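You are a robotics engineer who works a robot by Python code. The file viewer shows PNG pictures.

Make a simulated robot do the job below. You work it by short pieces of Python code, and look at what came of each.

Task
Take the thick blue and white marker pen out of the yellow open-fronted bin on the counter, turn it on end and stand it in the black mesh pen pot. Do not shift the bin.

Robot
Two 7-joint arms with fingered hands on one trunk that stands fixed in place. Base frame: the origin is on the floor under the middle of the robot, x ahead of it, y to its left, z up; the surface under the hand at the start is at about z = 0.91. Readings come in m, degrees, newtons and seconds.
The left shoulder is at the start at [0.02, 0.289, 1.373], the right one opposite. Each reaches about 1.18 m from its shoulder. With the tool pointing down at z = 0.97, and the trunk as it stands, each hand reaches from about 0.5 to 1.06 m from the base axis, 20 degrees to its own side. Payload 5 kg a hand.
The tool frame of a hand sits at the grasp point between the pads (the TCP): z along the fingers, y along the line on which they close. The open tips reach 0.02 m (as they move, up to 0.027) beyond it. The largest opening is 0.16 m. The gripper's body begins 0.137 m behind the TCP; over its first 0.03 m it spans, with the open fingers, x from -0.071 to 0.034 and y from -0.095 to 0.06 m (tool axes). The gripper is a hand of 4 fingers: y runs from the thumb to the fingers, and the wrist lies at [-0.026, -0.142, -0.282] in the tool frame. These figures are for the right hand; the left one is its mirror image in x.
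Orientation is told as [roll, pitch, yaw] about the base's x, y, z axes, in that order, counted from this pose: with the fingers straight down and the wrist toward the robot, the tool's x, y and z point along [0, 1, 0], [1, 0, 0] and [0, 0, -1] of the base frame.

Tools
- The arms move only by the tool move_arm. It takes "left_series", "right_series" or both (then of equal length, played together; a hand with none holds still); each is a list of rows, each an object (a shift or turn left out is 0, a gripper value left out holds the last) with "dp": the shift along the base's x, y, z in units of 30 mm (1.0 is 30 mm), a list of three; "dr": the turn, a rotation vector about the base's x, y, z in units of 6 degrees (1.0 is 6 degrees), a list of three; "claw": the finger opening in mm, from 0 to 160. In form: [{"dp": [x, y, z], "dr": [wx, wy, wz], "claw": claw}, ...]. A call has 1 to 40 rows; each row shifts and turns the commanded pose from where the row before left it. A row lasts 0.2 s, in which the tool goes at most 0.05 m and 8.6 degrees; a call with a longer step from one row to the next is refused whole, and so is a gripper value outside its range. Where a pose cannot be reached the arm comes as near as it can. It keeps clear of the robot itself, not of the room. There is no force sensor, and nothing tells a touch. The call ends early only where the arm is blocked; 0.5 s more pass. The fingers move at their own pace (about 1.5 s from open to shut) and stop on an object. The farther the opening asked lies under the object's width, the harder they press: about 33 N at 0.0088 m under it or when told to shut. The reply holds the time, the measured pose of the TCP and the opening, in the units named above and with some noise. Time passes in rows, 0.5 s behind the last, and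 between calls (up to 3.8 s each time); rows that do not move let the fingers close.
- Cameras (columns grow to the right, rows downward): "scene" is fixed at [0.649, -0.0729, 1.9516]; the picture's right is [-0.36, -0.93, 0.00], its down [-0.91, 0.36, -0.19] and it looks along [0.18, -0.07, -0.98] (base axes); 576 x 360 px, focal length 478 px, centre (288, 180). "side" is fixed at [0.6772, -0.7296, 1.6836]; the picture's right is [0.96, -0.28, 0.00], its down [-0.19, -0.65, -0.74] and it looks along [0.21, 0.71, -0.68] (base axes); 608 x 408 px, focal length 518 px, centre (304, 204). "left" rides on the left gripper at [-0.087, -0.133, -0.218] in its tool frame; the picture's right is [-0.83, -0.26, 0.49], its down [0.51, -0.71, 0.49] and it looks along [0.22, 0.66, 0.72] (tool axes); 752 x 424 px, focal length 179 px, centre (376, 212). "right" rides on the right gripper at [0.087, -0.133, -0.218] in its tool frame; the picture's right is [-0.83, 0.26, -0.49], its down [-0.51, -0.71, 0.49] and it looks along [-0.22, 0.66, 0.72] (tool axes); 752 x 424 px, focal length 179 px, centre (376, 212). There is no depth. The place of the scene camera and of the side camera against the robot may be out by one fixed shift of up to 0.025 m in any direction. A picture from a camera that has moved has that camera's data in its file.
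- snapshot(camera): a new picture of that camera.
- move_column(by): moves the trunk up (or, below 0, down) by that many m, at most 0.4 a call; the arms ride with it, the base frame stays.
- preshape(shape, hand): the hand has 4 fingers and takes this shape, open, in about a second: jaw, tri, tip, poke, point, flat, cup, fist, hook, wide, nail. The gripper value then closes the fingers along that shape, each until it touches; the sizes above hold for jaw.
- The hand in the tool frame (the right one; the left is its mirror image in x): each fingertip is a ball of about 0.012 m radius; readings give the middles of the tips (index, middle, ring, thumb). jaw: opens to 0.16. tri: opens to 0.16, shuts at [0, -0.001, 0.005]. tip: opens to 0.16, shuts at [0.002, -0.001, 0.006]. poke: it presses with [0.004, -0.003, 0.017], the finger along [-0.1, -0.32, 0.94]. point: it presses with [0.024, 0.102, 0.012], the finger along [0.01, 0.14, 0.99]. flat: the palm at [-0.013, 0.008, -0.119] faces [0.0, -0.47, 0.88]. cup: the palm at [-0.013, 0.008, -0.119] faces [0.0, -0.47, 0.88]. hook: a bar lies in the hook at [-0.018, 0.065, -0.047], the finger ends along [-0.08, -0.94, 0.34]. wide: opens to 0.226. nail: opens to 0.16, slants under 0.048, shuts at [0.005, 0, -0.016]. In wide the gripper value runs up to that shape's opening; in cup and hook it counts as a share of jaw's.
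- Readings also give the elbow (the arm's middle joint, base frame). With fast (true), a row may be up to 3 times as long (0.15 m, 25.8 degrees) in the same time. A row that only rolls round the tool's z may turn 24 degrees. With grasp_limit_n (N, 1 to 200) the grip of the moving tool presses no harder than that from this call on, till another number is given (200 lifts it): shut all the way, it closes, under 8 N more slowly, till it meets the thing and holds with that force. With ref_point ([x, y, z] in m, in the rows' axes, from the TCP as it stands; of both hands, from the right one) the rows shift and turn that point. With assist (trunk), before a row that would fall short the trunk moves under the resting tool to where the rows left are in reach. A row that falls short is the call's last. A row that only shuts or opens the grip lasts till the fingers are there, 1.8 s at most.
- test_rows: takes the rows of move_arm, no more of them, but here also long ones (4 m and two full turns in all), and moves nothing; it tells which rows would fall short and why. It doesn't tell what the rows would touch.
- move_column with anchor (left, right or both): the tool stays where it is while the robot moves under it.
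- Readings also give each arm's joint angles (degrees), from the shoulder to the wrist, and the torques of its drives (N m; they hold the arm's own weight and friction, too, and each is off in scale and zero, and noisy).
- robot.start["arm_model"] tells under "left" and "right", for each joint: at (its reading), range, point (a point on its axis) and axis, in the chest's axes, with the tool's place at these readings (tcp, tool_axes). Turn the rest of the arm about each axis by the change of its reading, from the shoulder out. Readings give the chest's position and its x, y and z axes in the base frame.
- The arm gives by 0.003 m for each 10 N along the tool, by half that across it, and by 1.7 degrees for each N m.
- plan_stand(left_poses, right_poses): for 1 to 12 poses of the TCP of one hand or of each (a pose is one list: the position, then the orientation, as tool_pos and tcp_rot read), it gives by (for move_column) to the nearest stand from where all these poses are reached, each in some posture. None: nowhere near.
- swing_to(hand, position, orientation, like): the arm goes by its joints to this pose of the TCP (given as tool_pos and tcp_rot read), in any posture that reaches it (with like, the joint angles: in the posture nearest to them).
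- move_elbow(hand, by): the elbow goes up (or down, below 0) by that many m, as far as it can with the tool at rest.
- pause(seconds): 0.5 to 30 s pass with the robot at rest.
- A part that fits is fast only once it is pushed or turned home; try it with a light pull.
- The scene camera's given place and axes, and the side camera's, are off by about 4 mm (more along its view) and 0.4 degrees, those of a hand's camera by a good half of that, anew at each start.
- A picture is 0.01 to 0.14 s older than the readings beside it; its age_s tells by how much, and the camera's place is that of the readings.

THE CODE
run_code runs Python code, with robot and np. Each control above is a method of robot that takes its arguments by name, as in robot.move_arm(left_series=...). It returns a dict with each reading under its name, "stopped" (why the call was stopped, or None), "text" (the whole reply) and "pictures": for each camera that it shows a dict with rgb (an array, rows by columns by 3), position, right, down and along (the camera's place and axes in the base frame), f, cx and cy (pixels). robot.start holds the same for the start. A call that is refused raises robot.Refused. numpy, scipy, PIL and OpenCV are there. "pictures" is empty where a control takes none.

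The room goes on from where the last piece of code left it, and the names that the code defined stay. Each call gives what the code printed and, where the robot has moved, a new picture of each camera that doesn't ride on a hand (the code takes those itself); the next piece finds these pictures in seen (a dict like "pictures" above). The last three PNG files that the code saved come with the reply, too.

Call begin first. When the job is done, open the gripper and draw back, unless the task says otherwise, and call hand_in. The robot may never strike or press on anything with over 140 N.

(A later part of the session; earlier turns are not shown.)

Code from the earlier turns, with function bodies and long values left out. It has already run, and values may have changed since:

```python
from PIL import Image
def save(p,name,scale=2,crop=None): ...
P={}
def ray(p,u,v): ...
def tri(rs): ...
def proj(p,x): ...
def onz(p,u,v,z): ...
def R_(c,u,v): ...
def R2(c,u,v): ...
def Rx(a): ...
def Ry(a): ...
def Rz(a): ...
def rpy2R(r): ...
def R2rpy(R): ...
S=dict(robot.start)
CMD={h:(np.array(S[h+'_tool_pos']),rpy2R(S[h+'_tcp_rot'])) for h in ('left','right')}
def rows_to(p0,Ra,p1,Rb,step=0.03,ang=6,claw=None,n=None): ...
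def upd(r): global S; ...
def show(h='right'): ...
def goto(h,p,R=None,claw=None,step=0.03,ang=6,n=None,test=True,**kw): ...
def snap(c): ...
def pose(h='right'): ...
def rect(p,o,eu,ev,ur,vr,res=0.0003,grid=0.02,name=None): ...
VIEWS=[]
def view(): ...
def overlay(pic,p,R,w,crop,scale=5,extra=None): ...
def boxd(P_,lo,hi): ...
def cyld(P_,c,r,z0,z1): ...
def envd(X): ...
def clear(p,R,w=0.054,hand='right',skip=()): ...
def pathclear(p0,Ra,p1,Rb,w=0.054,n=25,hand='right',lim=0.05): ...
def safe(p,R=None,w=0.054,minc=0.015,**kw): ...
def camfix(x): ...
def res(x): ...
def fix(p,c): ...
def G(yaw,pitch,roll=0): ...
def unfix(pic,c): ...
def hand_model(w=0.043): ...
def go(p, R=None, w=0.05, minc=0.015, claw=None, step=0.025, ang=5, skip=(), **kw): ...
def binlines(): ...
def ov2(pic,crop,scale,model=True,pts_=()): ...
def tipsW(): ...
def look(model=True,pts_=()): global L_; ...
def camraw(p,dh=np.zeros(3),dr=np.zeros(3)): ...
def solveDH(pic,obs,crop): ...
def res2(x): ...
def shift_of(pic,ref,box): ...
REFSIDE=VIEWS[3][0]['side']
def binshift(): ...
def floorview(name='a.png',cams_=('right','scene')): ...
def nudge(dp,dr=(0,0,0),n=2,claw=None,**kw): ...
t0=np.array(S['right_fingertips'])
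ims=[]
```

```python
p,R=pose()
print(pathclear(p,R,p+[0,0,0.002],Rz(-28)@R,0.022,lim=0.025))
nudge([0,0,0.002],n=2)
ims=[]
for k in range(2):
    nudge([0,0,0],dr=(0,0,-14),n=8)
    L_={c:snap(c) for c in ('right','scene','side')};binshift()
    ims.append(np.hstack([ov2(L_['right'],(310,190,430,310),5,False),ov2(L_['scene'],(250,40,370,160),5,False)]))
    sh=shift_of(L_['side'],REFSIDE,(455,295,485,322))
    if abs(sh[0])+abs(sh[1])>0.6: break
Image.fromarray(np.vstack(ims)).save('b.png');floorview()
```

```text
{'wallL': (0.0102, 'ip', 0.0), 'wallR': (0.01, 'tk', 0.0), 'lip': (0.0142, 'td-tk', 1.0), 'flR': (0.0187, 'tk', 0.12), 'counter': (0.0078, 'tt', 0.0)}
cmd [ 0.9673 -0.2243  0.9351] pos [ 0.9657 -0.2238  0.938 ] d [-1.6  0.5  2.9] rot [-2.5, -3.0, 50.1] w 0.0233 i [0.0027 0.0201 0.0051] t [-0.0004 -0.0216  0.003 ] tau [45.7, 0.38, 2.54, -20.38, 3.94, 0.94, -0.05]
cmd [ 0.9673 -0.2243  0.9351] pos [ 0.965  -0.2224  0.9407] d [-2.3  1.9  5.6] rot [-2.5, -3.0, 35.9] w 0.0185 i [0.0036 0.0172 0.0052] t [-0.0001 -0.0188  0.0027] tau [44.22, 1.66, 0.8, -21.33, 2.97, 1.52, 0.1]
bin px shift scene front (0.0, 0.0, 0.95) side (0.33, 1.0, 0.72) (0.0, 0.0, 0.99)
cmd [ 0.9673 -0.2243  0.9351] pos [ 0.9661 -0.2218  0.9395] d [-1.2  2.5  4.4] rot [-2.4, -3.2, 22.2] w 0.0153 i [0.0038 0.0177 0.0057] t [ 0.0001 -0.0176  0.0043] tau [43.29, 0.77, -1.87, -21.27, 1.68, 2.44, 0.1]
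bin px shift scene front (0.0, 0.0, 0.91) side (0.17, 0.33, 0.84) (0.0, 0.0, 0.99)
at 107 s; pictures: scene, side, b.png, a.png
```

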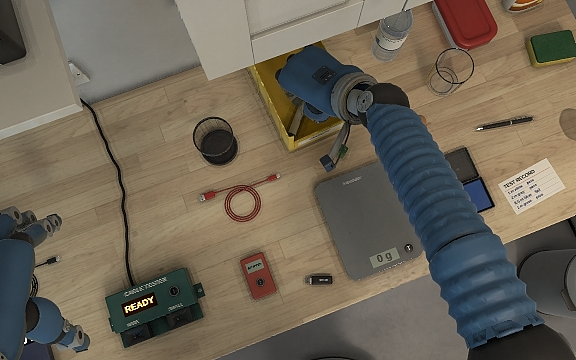

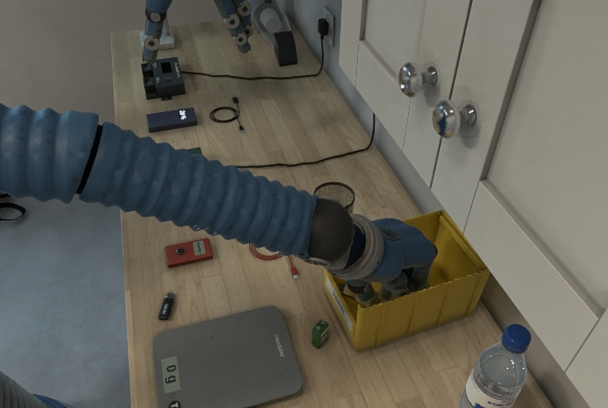

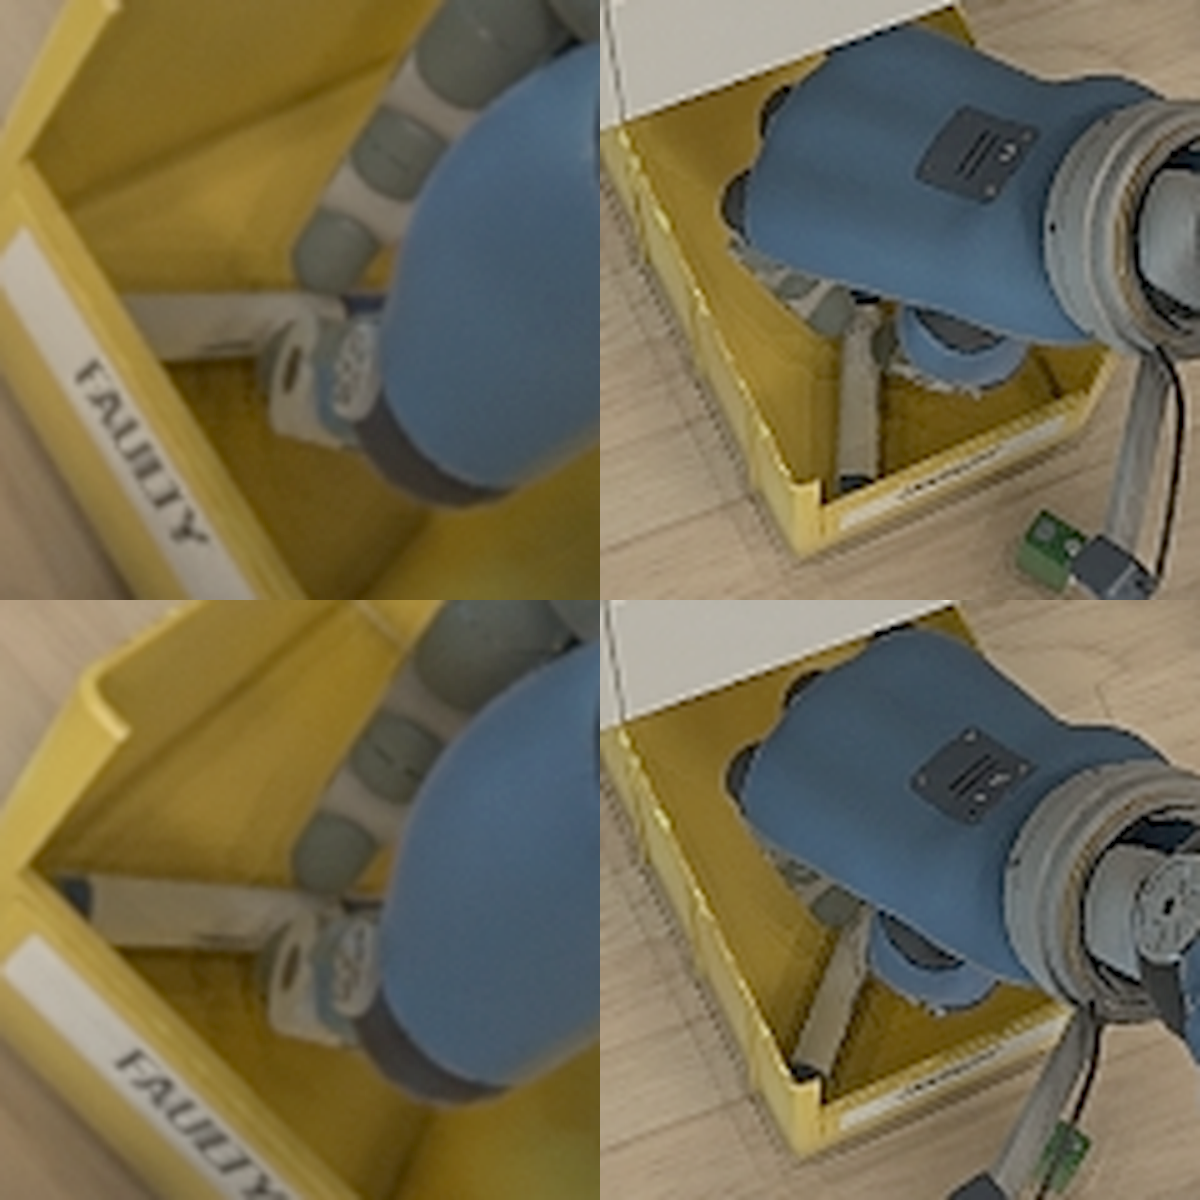

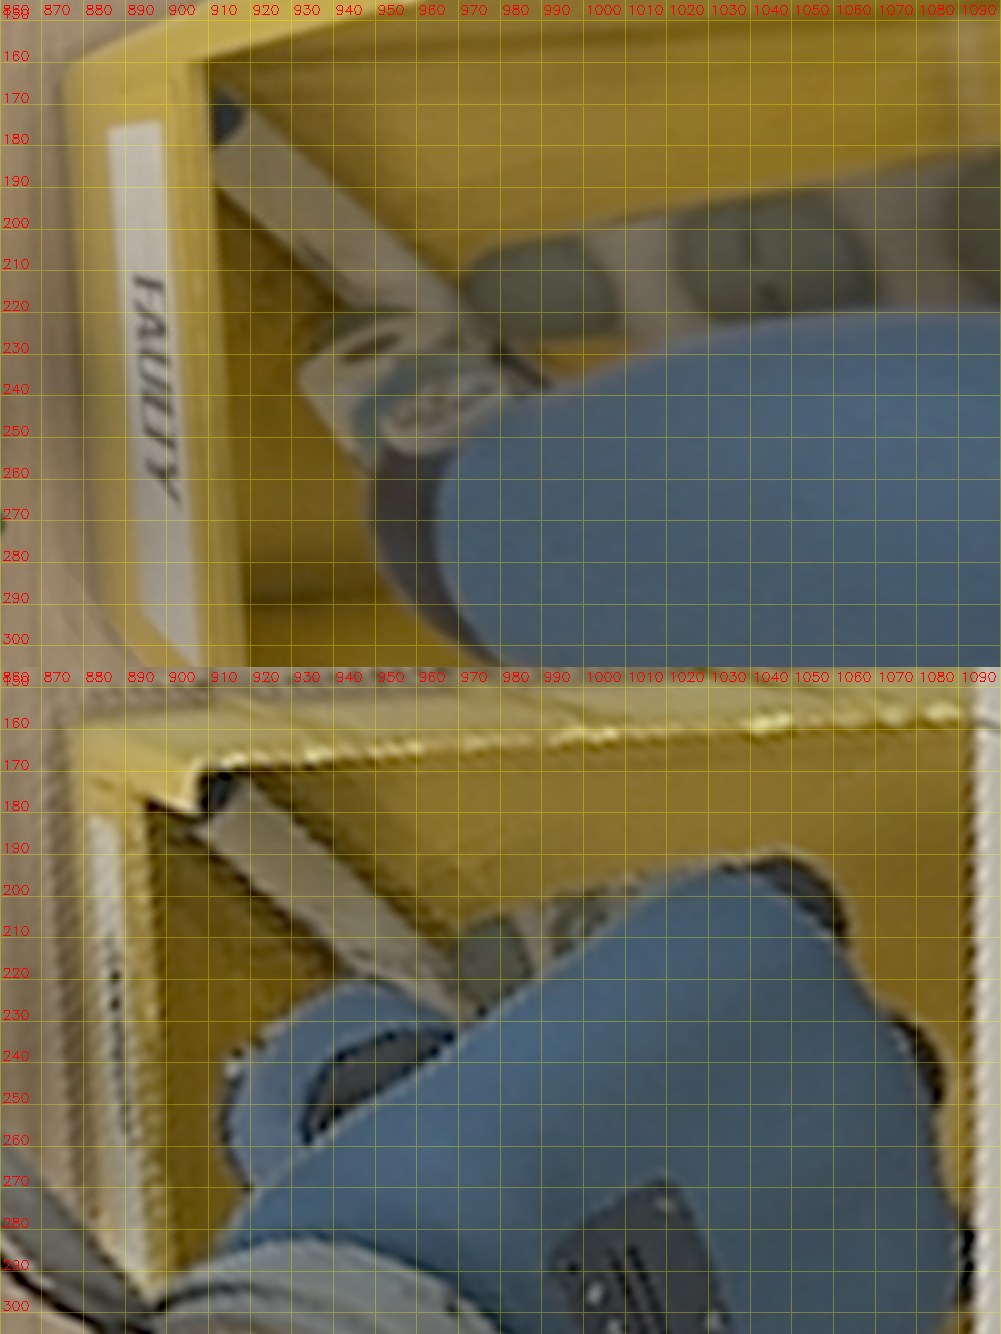

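```python
nudge([0,0,0],n=4,claw=38)
nudge([0,0,0],dr=(0,0,26),n=10)
nudge([0,0,-0.002],n=2)
t0=np.array(S['right_fingertips']);tau0=np.array(S['right_joint torques'])
L_={c:snap(c) for c in ('right','scene','side')};binshift()
floorview();print(tipsW()[[0,3]]);print({k:v for k,v in clear(*pose(),0.038).items() if v[0]<0.03})
Image.fromarray(np.hstack([ov2(L_['right'],(310,190,430,310),5,False),ov2(L_['scene'],(250,40,370,160),5,False)])).save('b.png')
```

```text
cmd [ 0.9673 -0.2243  0.9351] pos [ 0.966  -0.2219  0.9393] d [-1.3  2.4  4.2] rot [-2.6, -3.2, 22.1] w 0.0376 i [0.002  0.0307 0.0055] t [ 0.0001 -0.0331  0.0054] tau [43.47, 2.21, -0.32, -21.49, 2.07, 2.84, 0.1]
cmd [ 0.9673 -0.2243  0.9351] pos [ 0.9652 -0.2235  0.9382] d [-2.1  0.8  3.1] rot [-2.8, -2.8, 48.4] w 0.0376 i [0.002  0.0307 0.0055] t [ 0.0001 -0.0331  0.0054] tau [44.21, 1.03, 2.3, -21.77, 4.14, 1.05, 0.19]
cmd [ 0.9673 -0.2243  0.9331] pos [ 0.9648 -0.2232  0.9369] d [-2.5  1.1  3.8] rot [-2.7, -2.7, 48.3] w 0.0376 i [0.002  0.0307 0.0055] t [ 0.0001 -0.0331  0.0054] tau [44.27, 1.15, 3.17, -21.93, 4.1, 1.32, 0.07]
bin px shift scene front (0.0, 0.0, 0.98) side (0.5, 2.0, 0.7) (0.0, 0.0, 0.99)
[[ 0.98407684 -0.19895048  0.93276426]
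 [ 0.94308984 -0.24779918  0.92994805]]
{'wallL': (0.0083, 'ip'), 'wallR': (0.0088, 'tk'), 'lip': (0.0215, 'td-tk'), 'flR': (0.0155, 'tk'), 'counter': (0.0055, 'tt')}
at 112 s; pictures: scene, side, a.png, b.png
```

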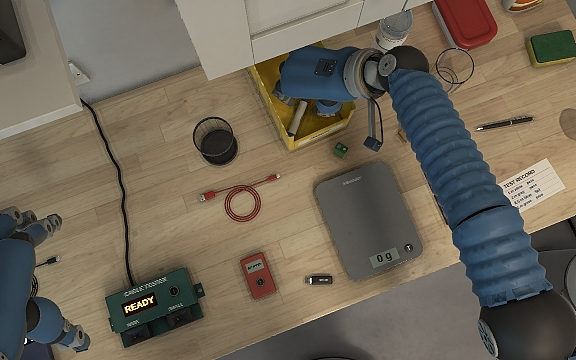

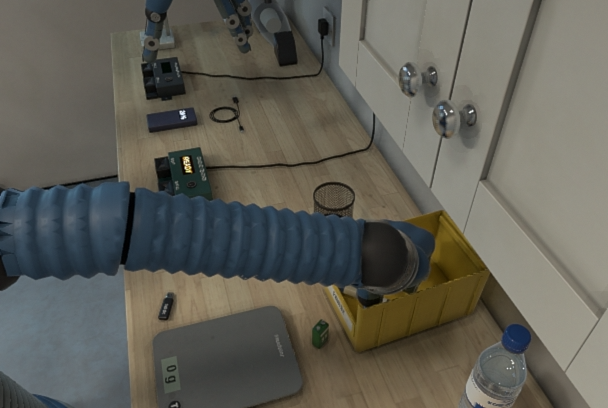

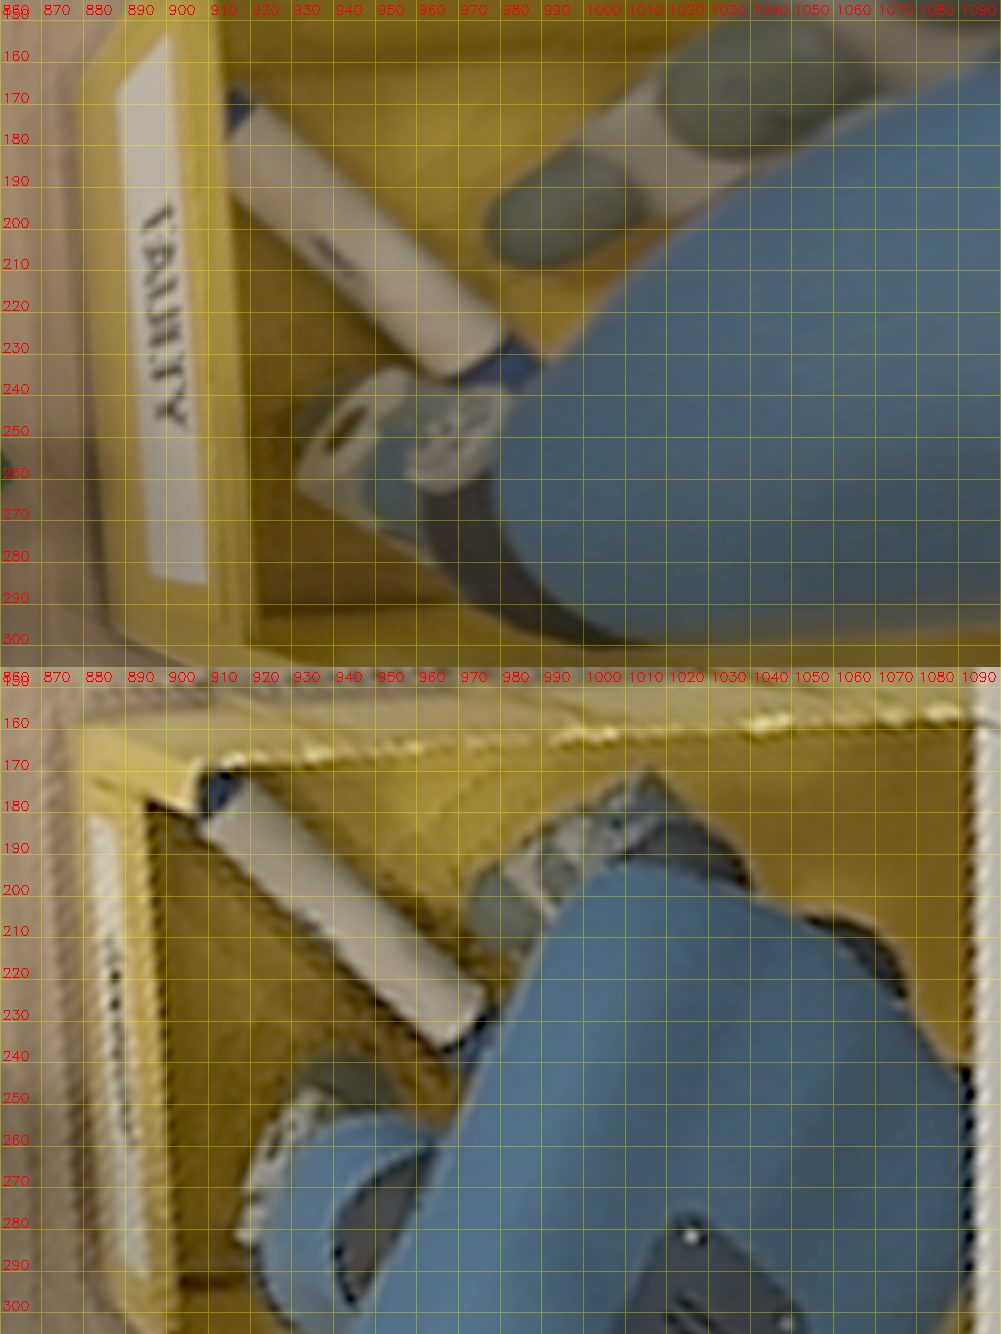

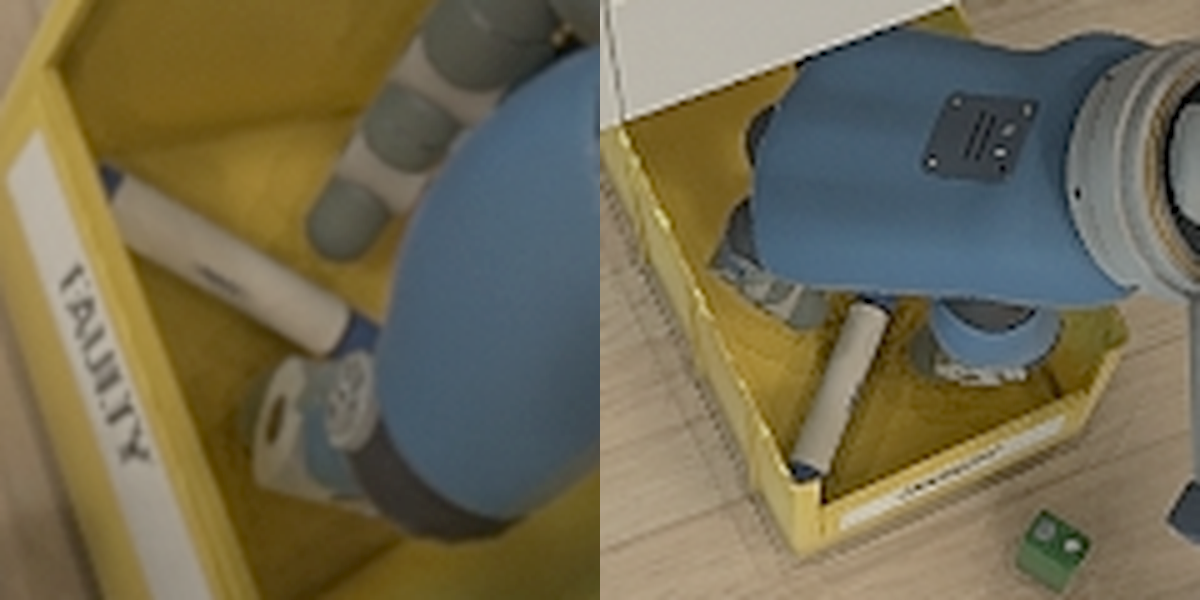

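```python
nudge([0,0,0],dr=(0,0,-3),n=4,claw=26)
t0=np.array(S['right_fingertips']);tau0=np.array(S['right_joint torques']);hit=False
for i in range(4):
    nudge([0,0,-0.001],n=2)
    t=np.array(S['right_fingertips']);tau=np.array(S['right_joint torques'])
    if np.abs(t-t0).max()>1e-4 or tau[4]<tau0[4]-0.5: print('contact?');hit=True;break
if hit: nudge([0,0,0.001],n=2)
L_={c:snap(c) for c in ('right','scene','side')};binshift()
```

```text
cmd [ 0.9673 -0.2243  0.9331] pos [ 0.9653 -0.2221  0.9384] d [-2.   2.2  5.3] rot [-2.6, -3.2, 45.2] w 0.0265 i [0.0033 0.0255 0.0069] t [-0.0006 -0.0267  0.0039] tau [45.31, 0.68, 1.62, -21.08, 3.79, 1.46, -0.1]
cmd [ 0.9673 -0.2243  0.9321] pos [ 0.9654 -0.2223  0.9382] d [-1.9  2.   6.1] rot [-2.5, -3.1, 45.1] w 0.0265 i [0.0033 0.0255 0.0069] t [-0.0006 -0.0267  0.0039] tau [44.92, 0.46, 1.71, -21.49, 3.74, 1.54, 0.11]
cmd [ 0.9673 -0.2243  0.9311] pos [ 0.9645 -0.2225  0.9369] d [-2.8  1.8  5.8] rot [-2.5, -3.1, 45.1] w 0.0265 i [0.0033 0.0255 0.0069] t [-0.0006 -0.0267  0.0039] tau [44.05, 1.0, 2.1, -20.86, 3.66, 1.28, 0.16]
cmd [ 0.9673 -0.2243  0.9301] pos [ 0.9644 -0.2223  0.9367] d [-2.9  2.   6.6] rot [-2.5, -3.1, 45.1] w 0.0264 i [0.0033 0.0255 0.0069] t [-0.0006 -0.0267  0.0039] tau [42.53, -0.29, 2.35, -21.3, 3.39, 0.91, 0.13]
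cmd [ 0.9673 -0.2243  0.9291] pos [ 0.9644 -0.2222  0.9372] d [-2.9  2.1  8.1] rot [-2.8, -3.0, 45.2] w 0.0247 i [0.0033 0.0255 0.0069] t [ 0.0001 -0.0271  0.0056] tau [41.44, 0.52, 1.42, -20.53, 2.82, 0.76, 0.1]
contact?
cmd [ 0.9673 -0.2243  0.9301] pos [ 0.965  -0.2232  0.936 ] d [-2.3  1.1  5.9] rot [-2.8, -3.0, 45.1] w 0.0261 i [0.0033 0.0255 0.0069] t [-0.0001 -0.0258  0.0047] tau [42.17, 1.08, 1.52, -20.16, 3.08, 0.95, 0.25]
bin px shift scene front (0.0, 0.0, 0.97) side (0.5, 1.83, 0.69) (0.0, -0.17, 0.99)
at 117 s; pictures: scene, side
```

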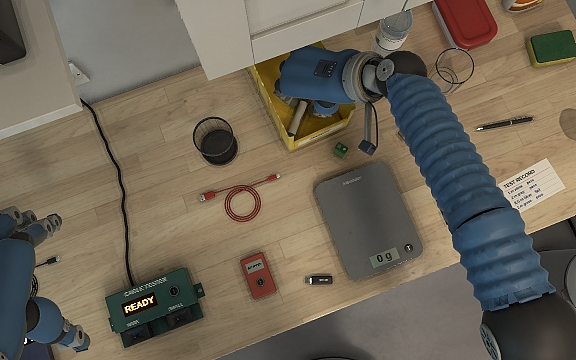

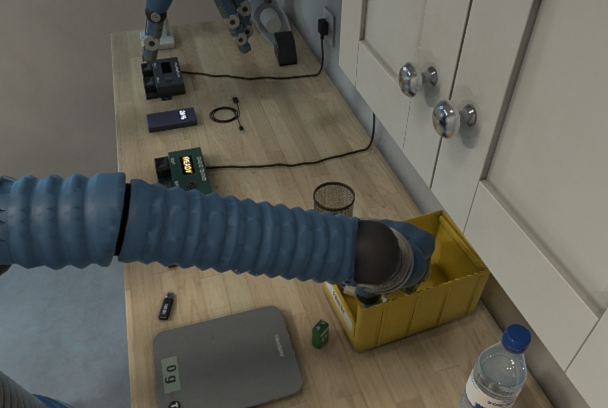

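```python
nudge([0,0,0.0013],n=2)
nudge([0,0,0],n=1,claw=0,grasp_limit_n=7)
nudge([0,0,0],n=3)
ims=[]
def pair():
    global L_
    L_={c:snap(c) for c in ('right','scene','side')};binshift()
    return np.hstack([ov2(L_['right'],(310,190,430,310),5,False),ov2(L_['scene'],(250,40,370,160),5,False)])
ims.append(pair())
nudge([0.002,0,0.012],n=5)
upd(robot.pause(seconds=1.0));show()
ims.append(pair())
Image.fromarray(np.vstack(ims)).save('a.png')
```

```text
cmd [ 0.9673 -0.2243  0.9314] pos [ 0.965  -0.2228  0.9358] d [-2.3  1.5  4.4] rot [-2.7, -3.0, 45.1] w 0.0274 i [0.0033 0.0255 0.0069] t [ 0.0002 -0.0277  0.0039] tau [43.38, 1.65, 2.82, -19.23, 3.32, 1.07, 0.09]
cmd [ 0.9673 -0.2243  0.9314] pos [ 0.9647 -0.2228  0.9355] d [-2.6  1.5  4.1] rot [-2.6, -3.0, 45.1] w 0.01 i [0.0039 0.0141 0.0068] t [ 0.0009 -0.0207  0.004 ] tau [43.03, 0.99, 1.51, -21.29, 3.44, 1.2, 0.0]
cmd [ 0.9673 -0.2243  0.9314] pos [ 0.9648 -0.2228  0.9356] d [-2.5  1.5  4.2] rot [-2.6, -3.0, 45.1] w 0.0097 i [0.0039 0.0141 0.0068] t [ 0.0009 -0.0207  0.004 ] tau [43.64, 1.45, 1.08, -20.81, 3.25, 1.22, 0.05]
bin px shift scene front (0.0, 0.0, 0.97) side (0.5, 1.83, 0.69) (0.0, -0.17, 0.99)
cmd [ 0.9693 -0.2243  0.9434] pos [ 0.9666 -0.2226  0.9481] d [-2.7  1.7  4.7] rot [-2.6, -3.0, 45.1] w 0.0001 i [0.0043 0.0091 0.0071] t [ 0.0013 -0.0151  0.005 ] tau [45.24, 1.6, 1.84, -21.24, 3.91, 1.45, 0.1]
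t 122.3 right pos [ 0.9667 -0.2227  0.9483] rot [-2.5, -3.1, 45.1] w 0.0001 stopped None
  tips [[0.0042, 0.0079, 0.0073], [-0.0155, -0.0062, -0.0848], [-0.0449, -0.0101, -0.0969], [0.0002, -0.0128, 0.0043]] 
  q [106.9, 2.5, -4.4, 38.2, 44.7, -46.2, -74.3] tau [44.57, 1.45, 2.22, -21.73, 3.74, 1.35, 0.1] elbow [0.4579, -0.3133, 1.3455] chest [0.0113, -0.0013, 1.2505]
bin px shift scene front (0.0, 0.0, 0.97) side (0.33, 1.67, 0.7) (0.0, 0.0, 0.99)
at 122 s; pictures: scene, side, a.png
```

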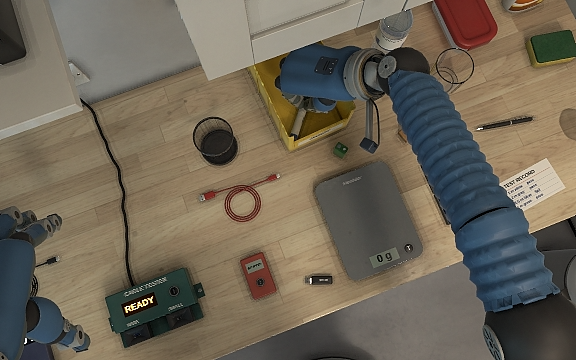

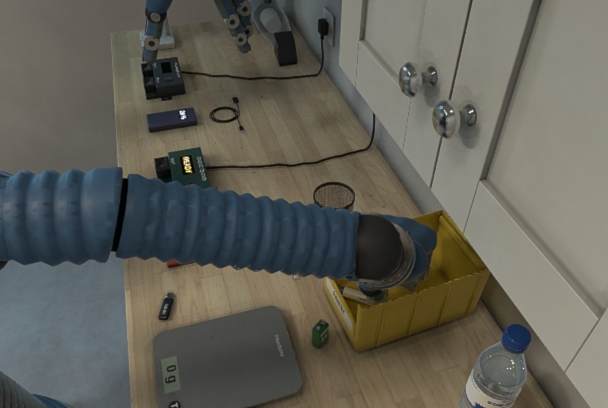

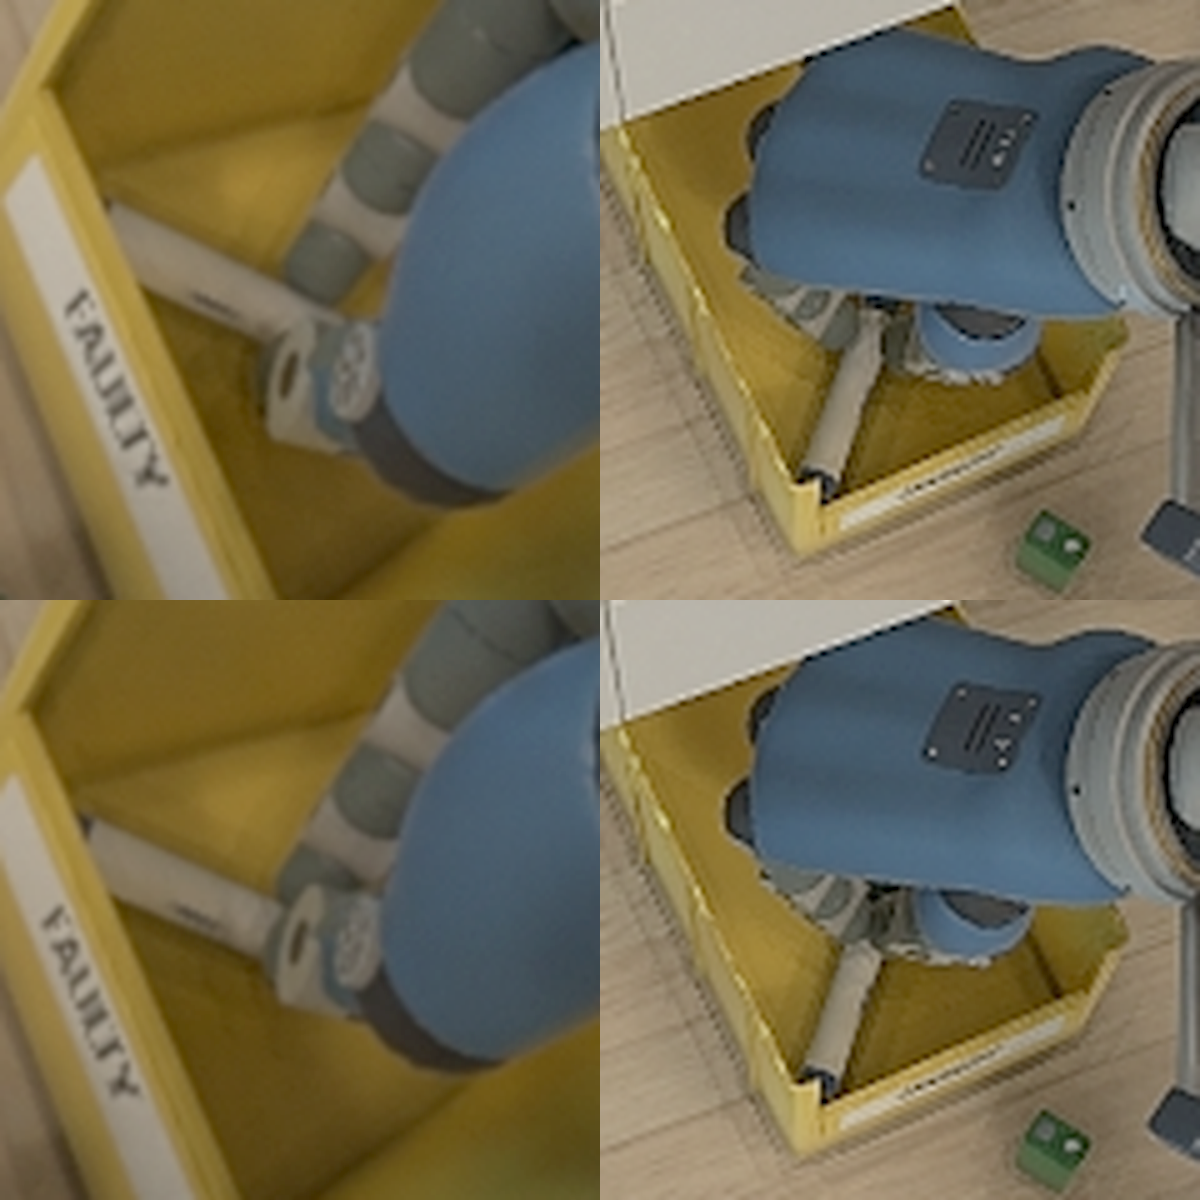

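```python
nudge([0,0,0],n=2,claw=36,grasp_limit_n=3)
L_={c:snap(c) for c in ('right','scene','side')};floorview()
tip_model=hand_model
def nail_model(w=0.03):
    s=(w-0.0184)/0.0184;I=lambda a,b:np.array(a)+s*(np.array(b)-np.array(a))
    C,Rr,N=tip_model(0.043)
    keep=[i for i,n in enumerate(N) if not any(k in n.split('-') for k in('tt','td','tk','it','id','ip'))]
    C=list(C[keep]);Rr=list(Rr[keep]);N=[N[i] for i in keep]
    J=dict(tt=I([0.003,-0.0225,-0.0184],[0.0027,-0.0336,-0.0172]),td=I([0.002,-0.057,-0.027],[0.002,-0.067,-0.0275]),tk=I([0.001,-0.064,-0.082],[0.001,-0.067,-0.082]),tm=np.array([0.01,-0.052,-0.118]),
      it=I([0.005,0.0205,-0.015],[0.0035,0.0317,-0.0142]),id=I([0.006,0.046,-0.0215],[0.005,0.057,-0.023]),ip=I([0.009,0.069,-0.055],[0.008,0.077,-0.058]),ib=np.array([0.018,0.042,-0.1265]))
    def add(c,r,n): C.append(c);Rr.append(r);N.append(n)
    add(J['tt'],0.0135,'tt');add(J['it'],0.013,'it');add(J['tk'],0.0185,'tk')
    for k,r,h in(('td',0.0145,0.0135),('id',0.012,0.0125),('ip',0.0128,0.014)):
        for a in np.arange(0,360,30):
            for sx in(-1,1): add(J[k]+[sx*(h-0.002),(r-0.002)*np.cos(np.radians(a)),(r-0.002)*np.sin(np.radians(a))],0.002,k)
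    for a,b,r0,r1 in(('tt','td',0.0135,0.0135),('td','tk',0.014,0.014),('tk','tm',0.0185,0.023),('it','id',0.012,0.012),('id','ip',0.012,0.012),('ip','ib',0.014,0.014)):
        for t in(0.2,0.4,0.6,0.8): add((1-t)*J[a]+t*J[b],(1-t)*r0+t*r1,a+'-'+b)
    return np.array(C),np.array(Rr),N
hand_model=nail_model
for yaw,pitch,roll,w,p in [(37,3.5,0,0.03,[0.982,-0.2276,0.916]),(37,3.5,0,0.036,[0.982,-0.2276,0.916]),(34,3.5,0,0.036,[0.982,-0.2276,0.916]),(34,3.5,0,0.036,[0.975,-0.2276,0.916]),(40,3.5,0,0.03,[0.982,-0.2276,0.916])]:
    R=G(yaw,pitch,roll);p=np.array(p)
    c=clear(p,R,w);C,Rr,N=hand_model(w);X=p+C@R.T
    print(yaw,pitch,roll,w,{k:v for k,v in c.items() if v[0]<0.03},'tips',X[N.index('tt')].round(4),X[N.index('it')].round(4),'wrist',X[N.index('wr')].round(3))
    print('   ',robot.test_rows(right_series=rows_to(*CMD['right'],p,R,n=1))['text'].split('\n')[0])
A,pv,Rv,wv,tv=VIEWS[5]
Image.fromarray(overlay(fix(unfix(A['scene'],'scene'),'scene'),pv,Rv,wv,(240,150,400,300),6)).save('b.png')
hand_model=tip_model
```

```text
cmd [ 0.9693 -0.2243  0.9434] pos [ 0.9666 -0.2227  0.9482] d [-2.7  1.6  4.8] rot [-2.6, -3.2, 45.1] w 0.0361 i [0.0004 0.0299 0.0074] t [-0.0004 -0.0321  0.0039] tau [44.77, 0.55, 2.78, -21.84, 3.66, 1.4, 0.19]
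37 3.5 0 0.03 {'wallL': (0.0082, 'ip'), 'wallR': (0.0072, 'rt'), 'lip': (0.0189, 'tk'), 'flR': (0.022, 'tk'), 'counter': (0.0066, 'tt')} tips [ 0.9557 -0.2431  0.9321] [ 1.0006 -0.2078  0.9317] wrist [ 0.867 -0.334  1.192]
    every row is in reach
37 3.5 0 0.036 {'wallL': (0.007, 'ip'), 'wallR': (0.0072, 'rt'), 'lip': (0.0181, 'tk'), 'flR': (0.021, 'tk'), 'counter': (0.006, 'tt')} tips [ 0.9529 -0.2454  0.9315] [ 1.0039 -0.206   0.9316] wrist [ 0.867 -0.334  1.192]
    every row is in reach
34 3.5 0 0.036 {'wallL': (0.0103, 'ip'), 'wallR': (0.0065, 'rt'), 'lip': (0.0164, 'tk'), 'flR': (0.0211, 'tk'), 'counter': (0.006, 'tt')} tips [ 0.952  -0.2439  0.9315] [ 1.005  -0.2072  0.9317] wrist [ 0.862 -0.329  1.191]
    every row is in reach
34 3.5 0 0.036 {'wallL': (0.0099, 'ip'), 'wallR': (0.0069, 'rt'), 'lip': (0.0099, 'tk'), 'flR': (0.0159, 'tk'), 'counter': (0.006, 'tt')} tips [ 0.945  -0.2439  0.9315] [ 0.998  -0.2072  0.9317] wrist [ 0.855 -0.329  1.191]
    every row is in reach
40 3.5 0 0.03 {'wallL': (0.0051, 'ip'), 'wallR': (0.0077, 'tk'), 'lip': (0.0207, 'tk'), 'flR': (0.0224, 'tk'), 'counter': (0.0066, 'it')} tips [ 0.9566 -0.2444  0.9321] [ 0.9996 -0.2068  0.9316] wrist [ 0.873 -0.339  1.192]
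    every row is in reach
at 124 s; pictures: scene, side, a.png, b.png
```

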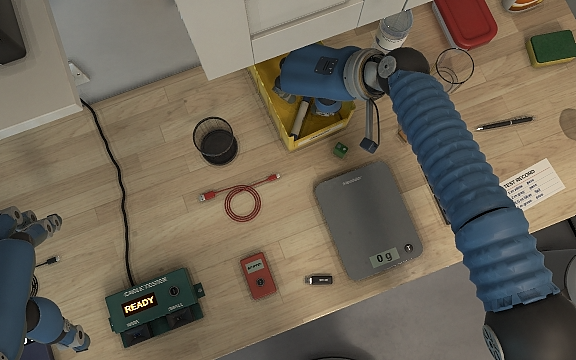

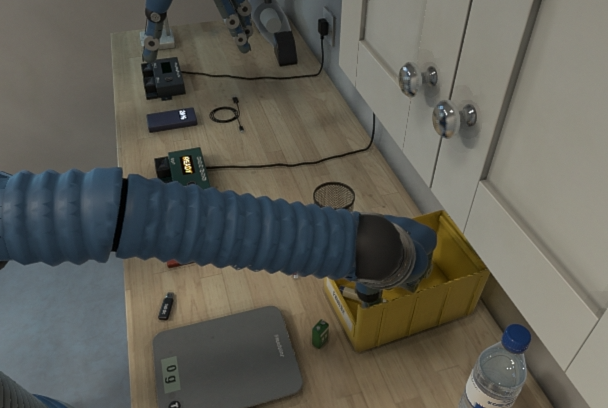

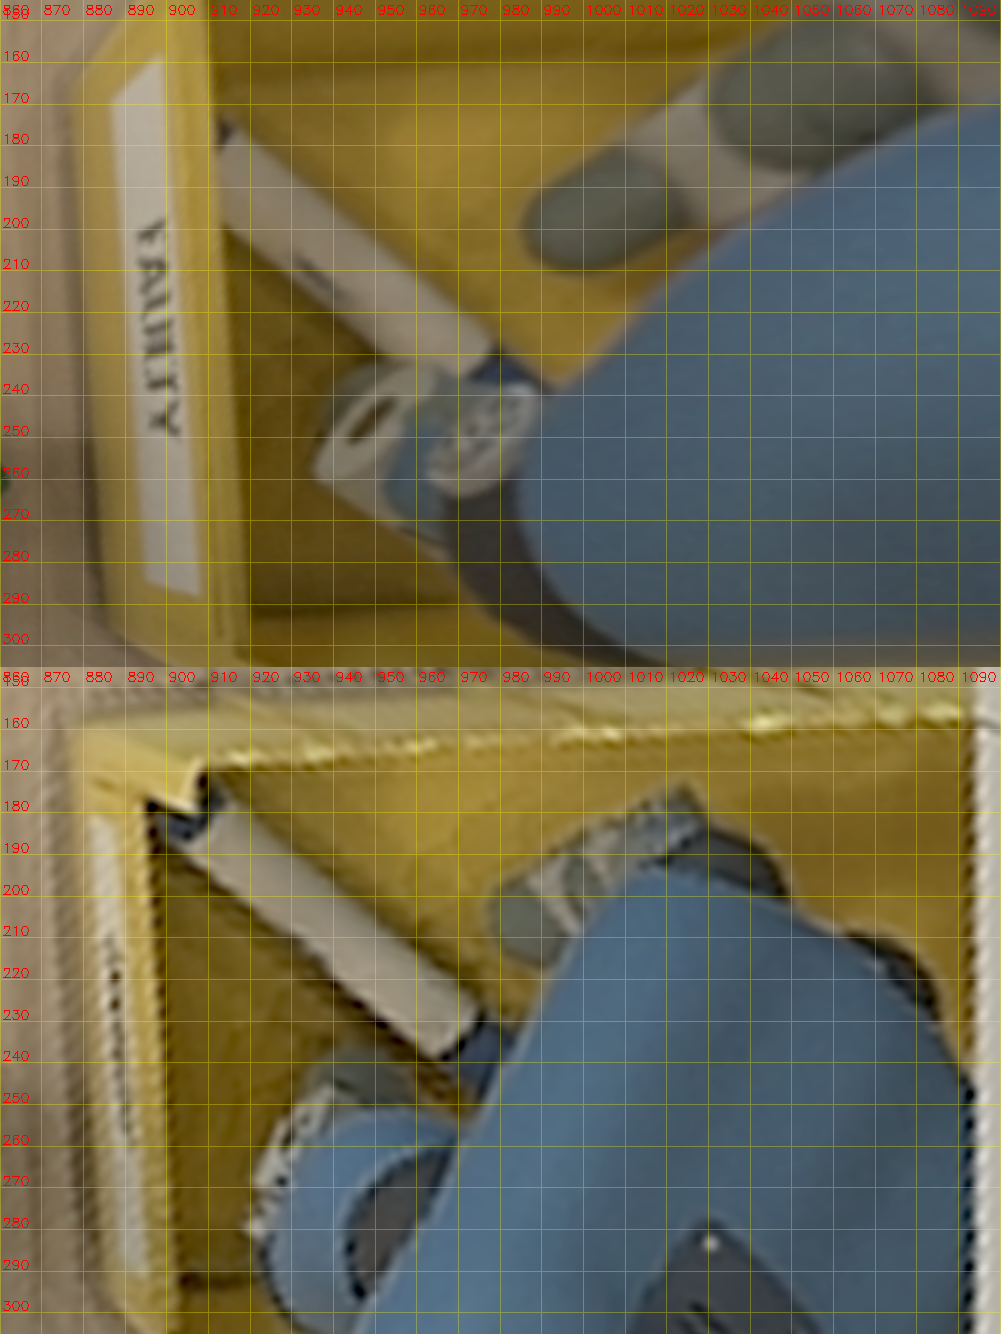

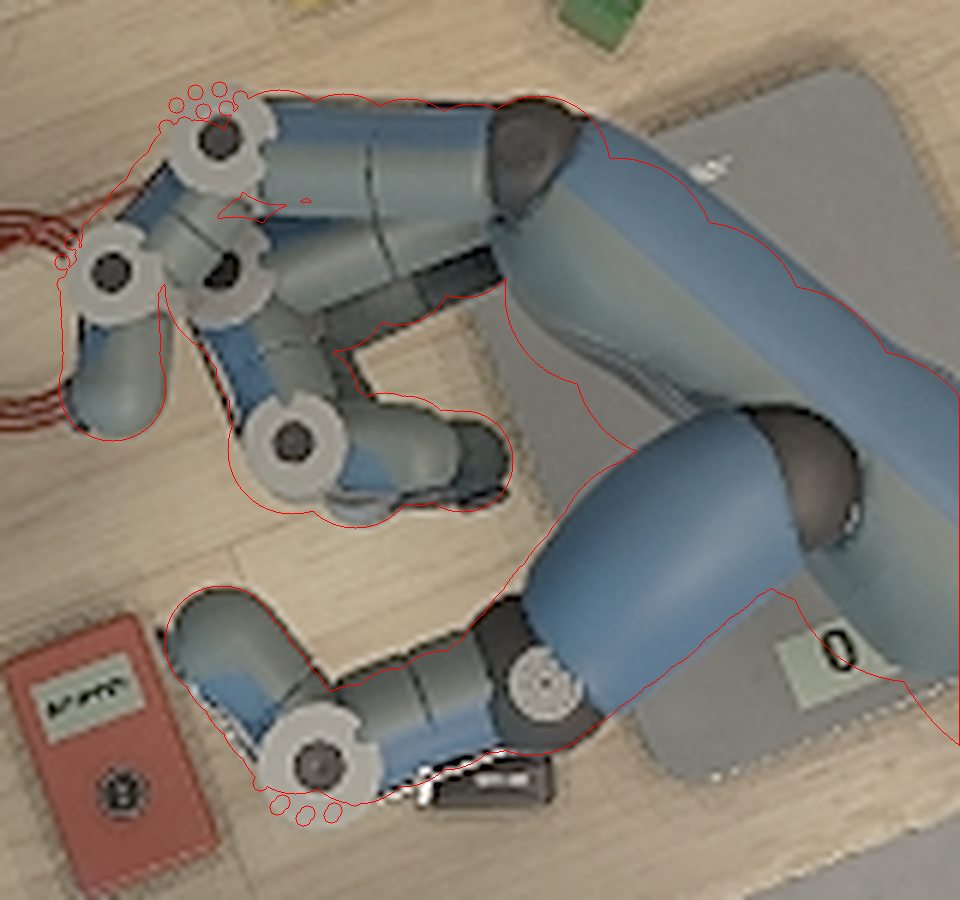

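```python
nudge([-0.004,-0.0005,-0.0113],n=4)
p,R=pose();print(pathclear(p,R,p+[0.018,-0.0045,0],Rz(-11)@R,0.02,lim=0.025))
nudge([0,0,0],n=4,claw=22,grasp_limit_n=3)
nudge([0,0,0],n=4,claw=13,grasp_limit_n=3)
ims=[]
for k in range(3):
    nudge([0.006,-0.0015,0],dr=(0,0,-3.7),n=5)
    ims.append(pair())
    sh=shift_of(L_['side'],REFSIDE,(455,295,485,322));s2=shift_of(L_['scene'],P['scene'],(283,136,312,155))
    if abs(sh[0])+abs(sh[1])>0.6 or abs(s2[0])+abs(s2[1])>0.5: print('bin moved?');break
nudge([0,0,0],n=4,claw=36)
L_={c:snap(c) for c in ('right','scene','side')};floorview()
```

```text
cmd [ 0.9653 -0.2248  0.9321] pos [ 0.9624 -0.2215  0.9376] d [-2.9  3.3  5.5] rot [-2.7, -3.2, 45.1] w 0.0361 i [0.0004 0.0299 0.0074] t [-0.0004 -0.0321  0.0039] tau [43.6, 0.49, 2.33, -21.44, 3.35, 1.11, 0.05]
{'wallL': (0.0118, 'ip', 0.0), 'wallR': (0.0089, 'rt', 1.0), 'lip': (0.0211, 'td-tk', 0.0), 'flR': (0.0181, 'tk', 0.0), 'counter': (0.0064, 'tt', 0.0)}
cmd [ 0.9653 -0.2248  0.9321] pos [ 0.962  -0.2211  0.9373] d [-3.3  3.7  5.2] rot [-2.6, -3.0, 45.1] w 0.0213 i [0.0023 0.023  0.0068] t [-0.0009 -0.0235  0.0057] tau [42.61, 1.18, 1.39, -20.92, 3.32, 1.31, 0.05]
cmd [ 0.9653 -0.2248  0.9321] pos [ 0.9628 -0.222   0.9357] d [-2.5  2.8  3.6] rot [-2.6, -3.2, 45.1] w 0.0138 i [0.0034 0.0184 0.0073] t [ 0.     -0.0182  0.0036] tau [45.51, 0.2, 1.52, -21.43, 3.56, 1.12, 0.21]
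cmd [ 0.9713 -0.2263  0.9321] pos [ 0.9687 -0.224   0.936 ] d [-2.6  2.3  3.9] rot [-2.5, -2.9, 41.3] w 0.0102 i [0.003  0.0167 0.0064] t [-0.0002 -0.0187  0.0053] tau [43.47, 2.34, 1.51, -21.5, 3.17, 1.43, 0.31]
bin px shift scene front (0.0, 0.0, 0.97) side (0.5, 1.67, 0.7) (0.0, -0.17, 0.99)
cmd [ 0.9773 -0.2278  0.9321] pos [ 0.9751 -0.2248  0.9362] d [-2.2  3.   4.1] rot [-2.6, -2.8, 37.7] w 0.0124 i [0.0029 0.0176 0.0059] t [-0.0002 -0.0187  0.0053] tau [44.56, 2.02, 1.23, -21.17, 3.15, 2.13, -0.06]
bin px shift scene front (0.0, 0.0, 0.96) side (0.5, 1.33, 0.69) (0.0, -0.17, 0.99)
cmd [ 0.9833 -0.2293  0.9321] pos [ 0.9824 -0.2277  0.9373] d [-0.9  1.6  5.2] rot [-2.6, -3.0, 34.0] w 0.0125 i [0.0029 0.0176 0.0059] t [-0.0002 -0.0187  0.0053] tau [43.17, 1.19, 1.94, -20.84, 2.58, 2.52, -0.13]
bin px shift scene front (0.0, 0.0, 0.95) side (0.33, 1.0, 0.73) (0.0, 0.0, 0.99)
cmd [ 0.9833 -0.2293  0.9321] pos [ 0.981  -0.2289  0.9376] d [-2.3  0.4  5.5] rot [-2.8, -2.7, 34.0] w 0.0371 i [0.0016 0.0297 0.0062] t [-0.0003 -0.0341  0.0055] tau [41.26, 0.42, 0.28, -21.38, 2.49, 2.15, 0.16]
at 136 s; pictures: scene, side, a.png
```

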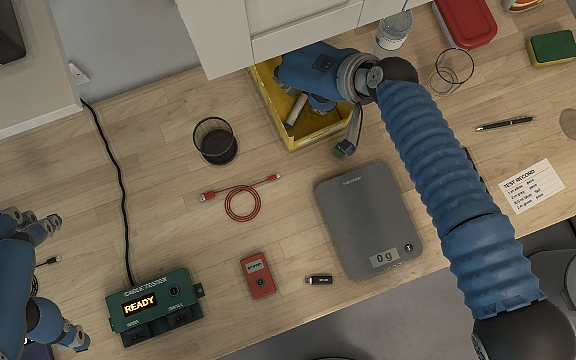

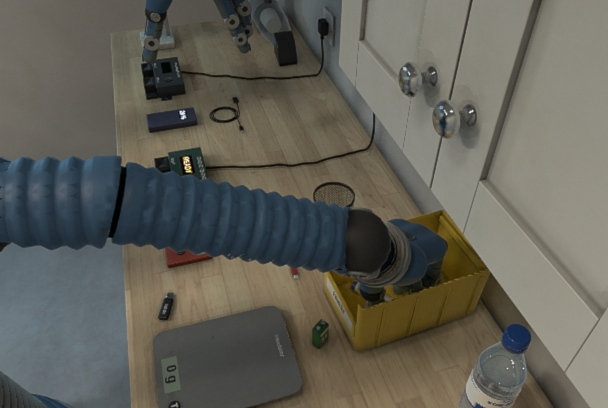

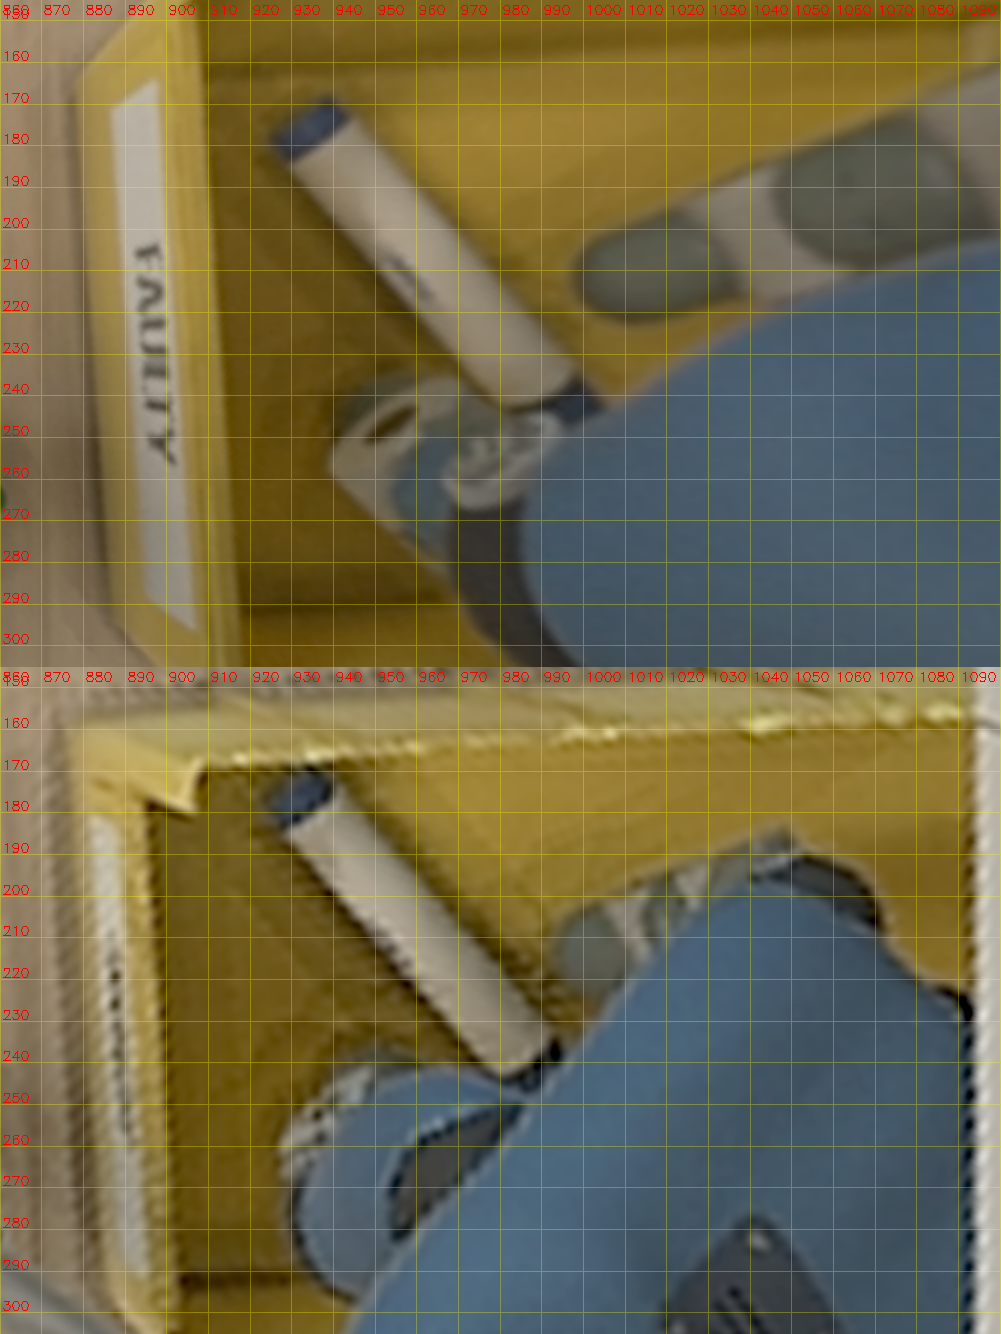

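```python
nudge([0,0.002,0.02],n=4)
r=go([0.978,-0.225,0.99],G(36,7,0),w=0.037,minc=0.006,step=0.006,ang=1.5)
r=r and go([0.955,-0.226,1.06],G(37,15,0),w=0.037,minc=0.008,step=0.01,ang=2)
r=r and go([0.88,-0.228,1.12],G(37,20,0),w=0.037,minc=0.012,step=0.02,ang=2)
if r:
    L_={c:snap(c) for c in ('right','scene','side')};binshift();floorview()
    print({k:v for k,v in clear(*pose(),0.16).items() if v[0]<0.05})
    upd(robot.preshape(shape='nail',hand='right'))
    hand_model=nail_model
    nudge([0,0,0],n=1,claw=33,grasp_limit_n=20);show()
    L_={c:snap(c) for c in ('right','scene','side')}
    Image.fromarray(ov2(L_['right'],(290,130,470,340),5,True,tipsW()[[0,3]])).save('b.png')
```

```text
cmd [ 0.9833 -0.2273  0.9521] pos [ 0.9809 -0.2248  0.9564] d [-2.4  2.5  4.3] rot [-2.9, -3.0, 34.0] w 0.0374 i [0.0016 0.0297 0.0062] t [ 0.     -0.0307  0.0039] tau [43.66, 1.83, 0.64, -22.89, 2.72, 2.21, -0.01]
clear {'wallL': (0.0191, 'ip', 0.62), 'wallR': (0.0107, 'rd', 0.0), 'flR': (0.026, 'tk', 0.33), 'counter': (0.0248, 'tt', 0.0)}
  at [ 0.9783 -0.2257  0.9889] err mm [ 0.3 -0.7 -1.1] rot err [ 0.11 -0.1  -0.1 ] w 0.0374 q [113.7, 0.6, -6.1, 48.1, 49.0, -36.6, -71.5] elb [0.4417, -0.2982, 1.401]
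clear {'wallL': (0.021, 'ip', 0.0), 'wallR': (0.0158, 'rd', 0.0), 'flR': (0.0289, 'tk', 0.0)}
  at [ 0.9547 -0.2243  1.0622] err mm [-0.3  1.7  2.2] rot err [ 0.07 -0.16 -0.07] w 0.0374 q [126.4, 5.7, 3.4, 66.3, 51.4, -24.2, -86.4] elb [0.4007, -0.3336, 1.4899]
clear {'cab': (0.0294, 'rb', 1.0)}
  at [ 0.8814 -0.2282  1.1196] err mm [ 1.4 -0.2 -0.4] rot err [ 0.25 -0.38 -0.24] w 0.0374 q [139.4, 16.0, 12.5, 87.3, 54.4, -10.6, -100.9] elb [0.3282, -0.4071, 1.5601]
bin px shift scene front (0.0, 0.0, 0.95) side (0.17, 0.0, 0.87) (0.0, 0.0, 1.0)
{'cab': (0.0295, 'rb')}
cmd [ 0.8824 -0.2315  1.1146] pos [ 0.8809 -0.2283  1.1198] d [-1.5  3.2  5.2] rot [-12.2, -15.9, 38.6] w 0.0326 i [ 0.0053  0.0289 -0.0144] t [ 0.0028 -0.0294 -0.0173] tau [35.85, -1.88, 8.2, -20.01, 1.32, -0.03, 0.2]
t 147.0 right pos [ 0.8809 -0.2283  1.1198] rot [-12.2, -15.9, 38.6] w 0.0326 stopped None
  tips [[0.0053, 0.0289, -0.0144], [-0.0161, -0.0049, -0.075], [-0.0448, -0.0109, -0.0868], [0.0028, -0.0294, -0.0173]] 
  q [139.5, 15.6, 12.1, 87.2, 54.4, -11.0, -100.6] tau [35.85, -1.88, 8.2, -20.01, 1.32, -0.03, 0.2] elbow [0.328, -0.401, 1.5616] chest [0.0092, -0.0008, 1.2531]
at 147 s; pictures: scene, side, a.png, b.png
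```

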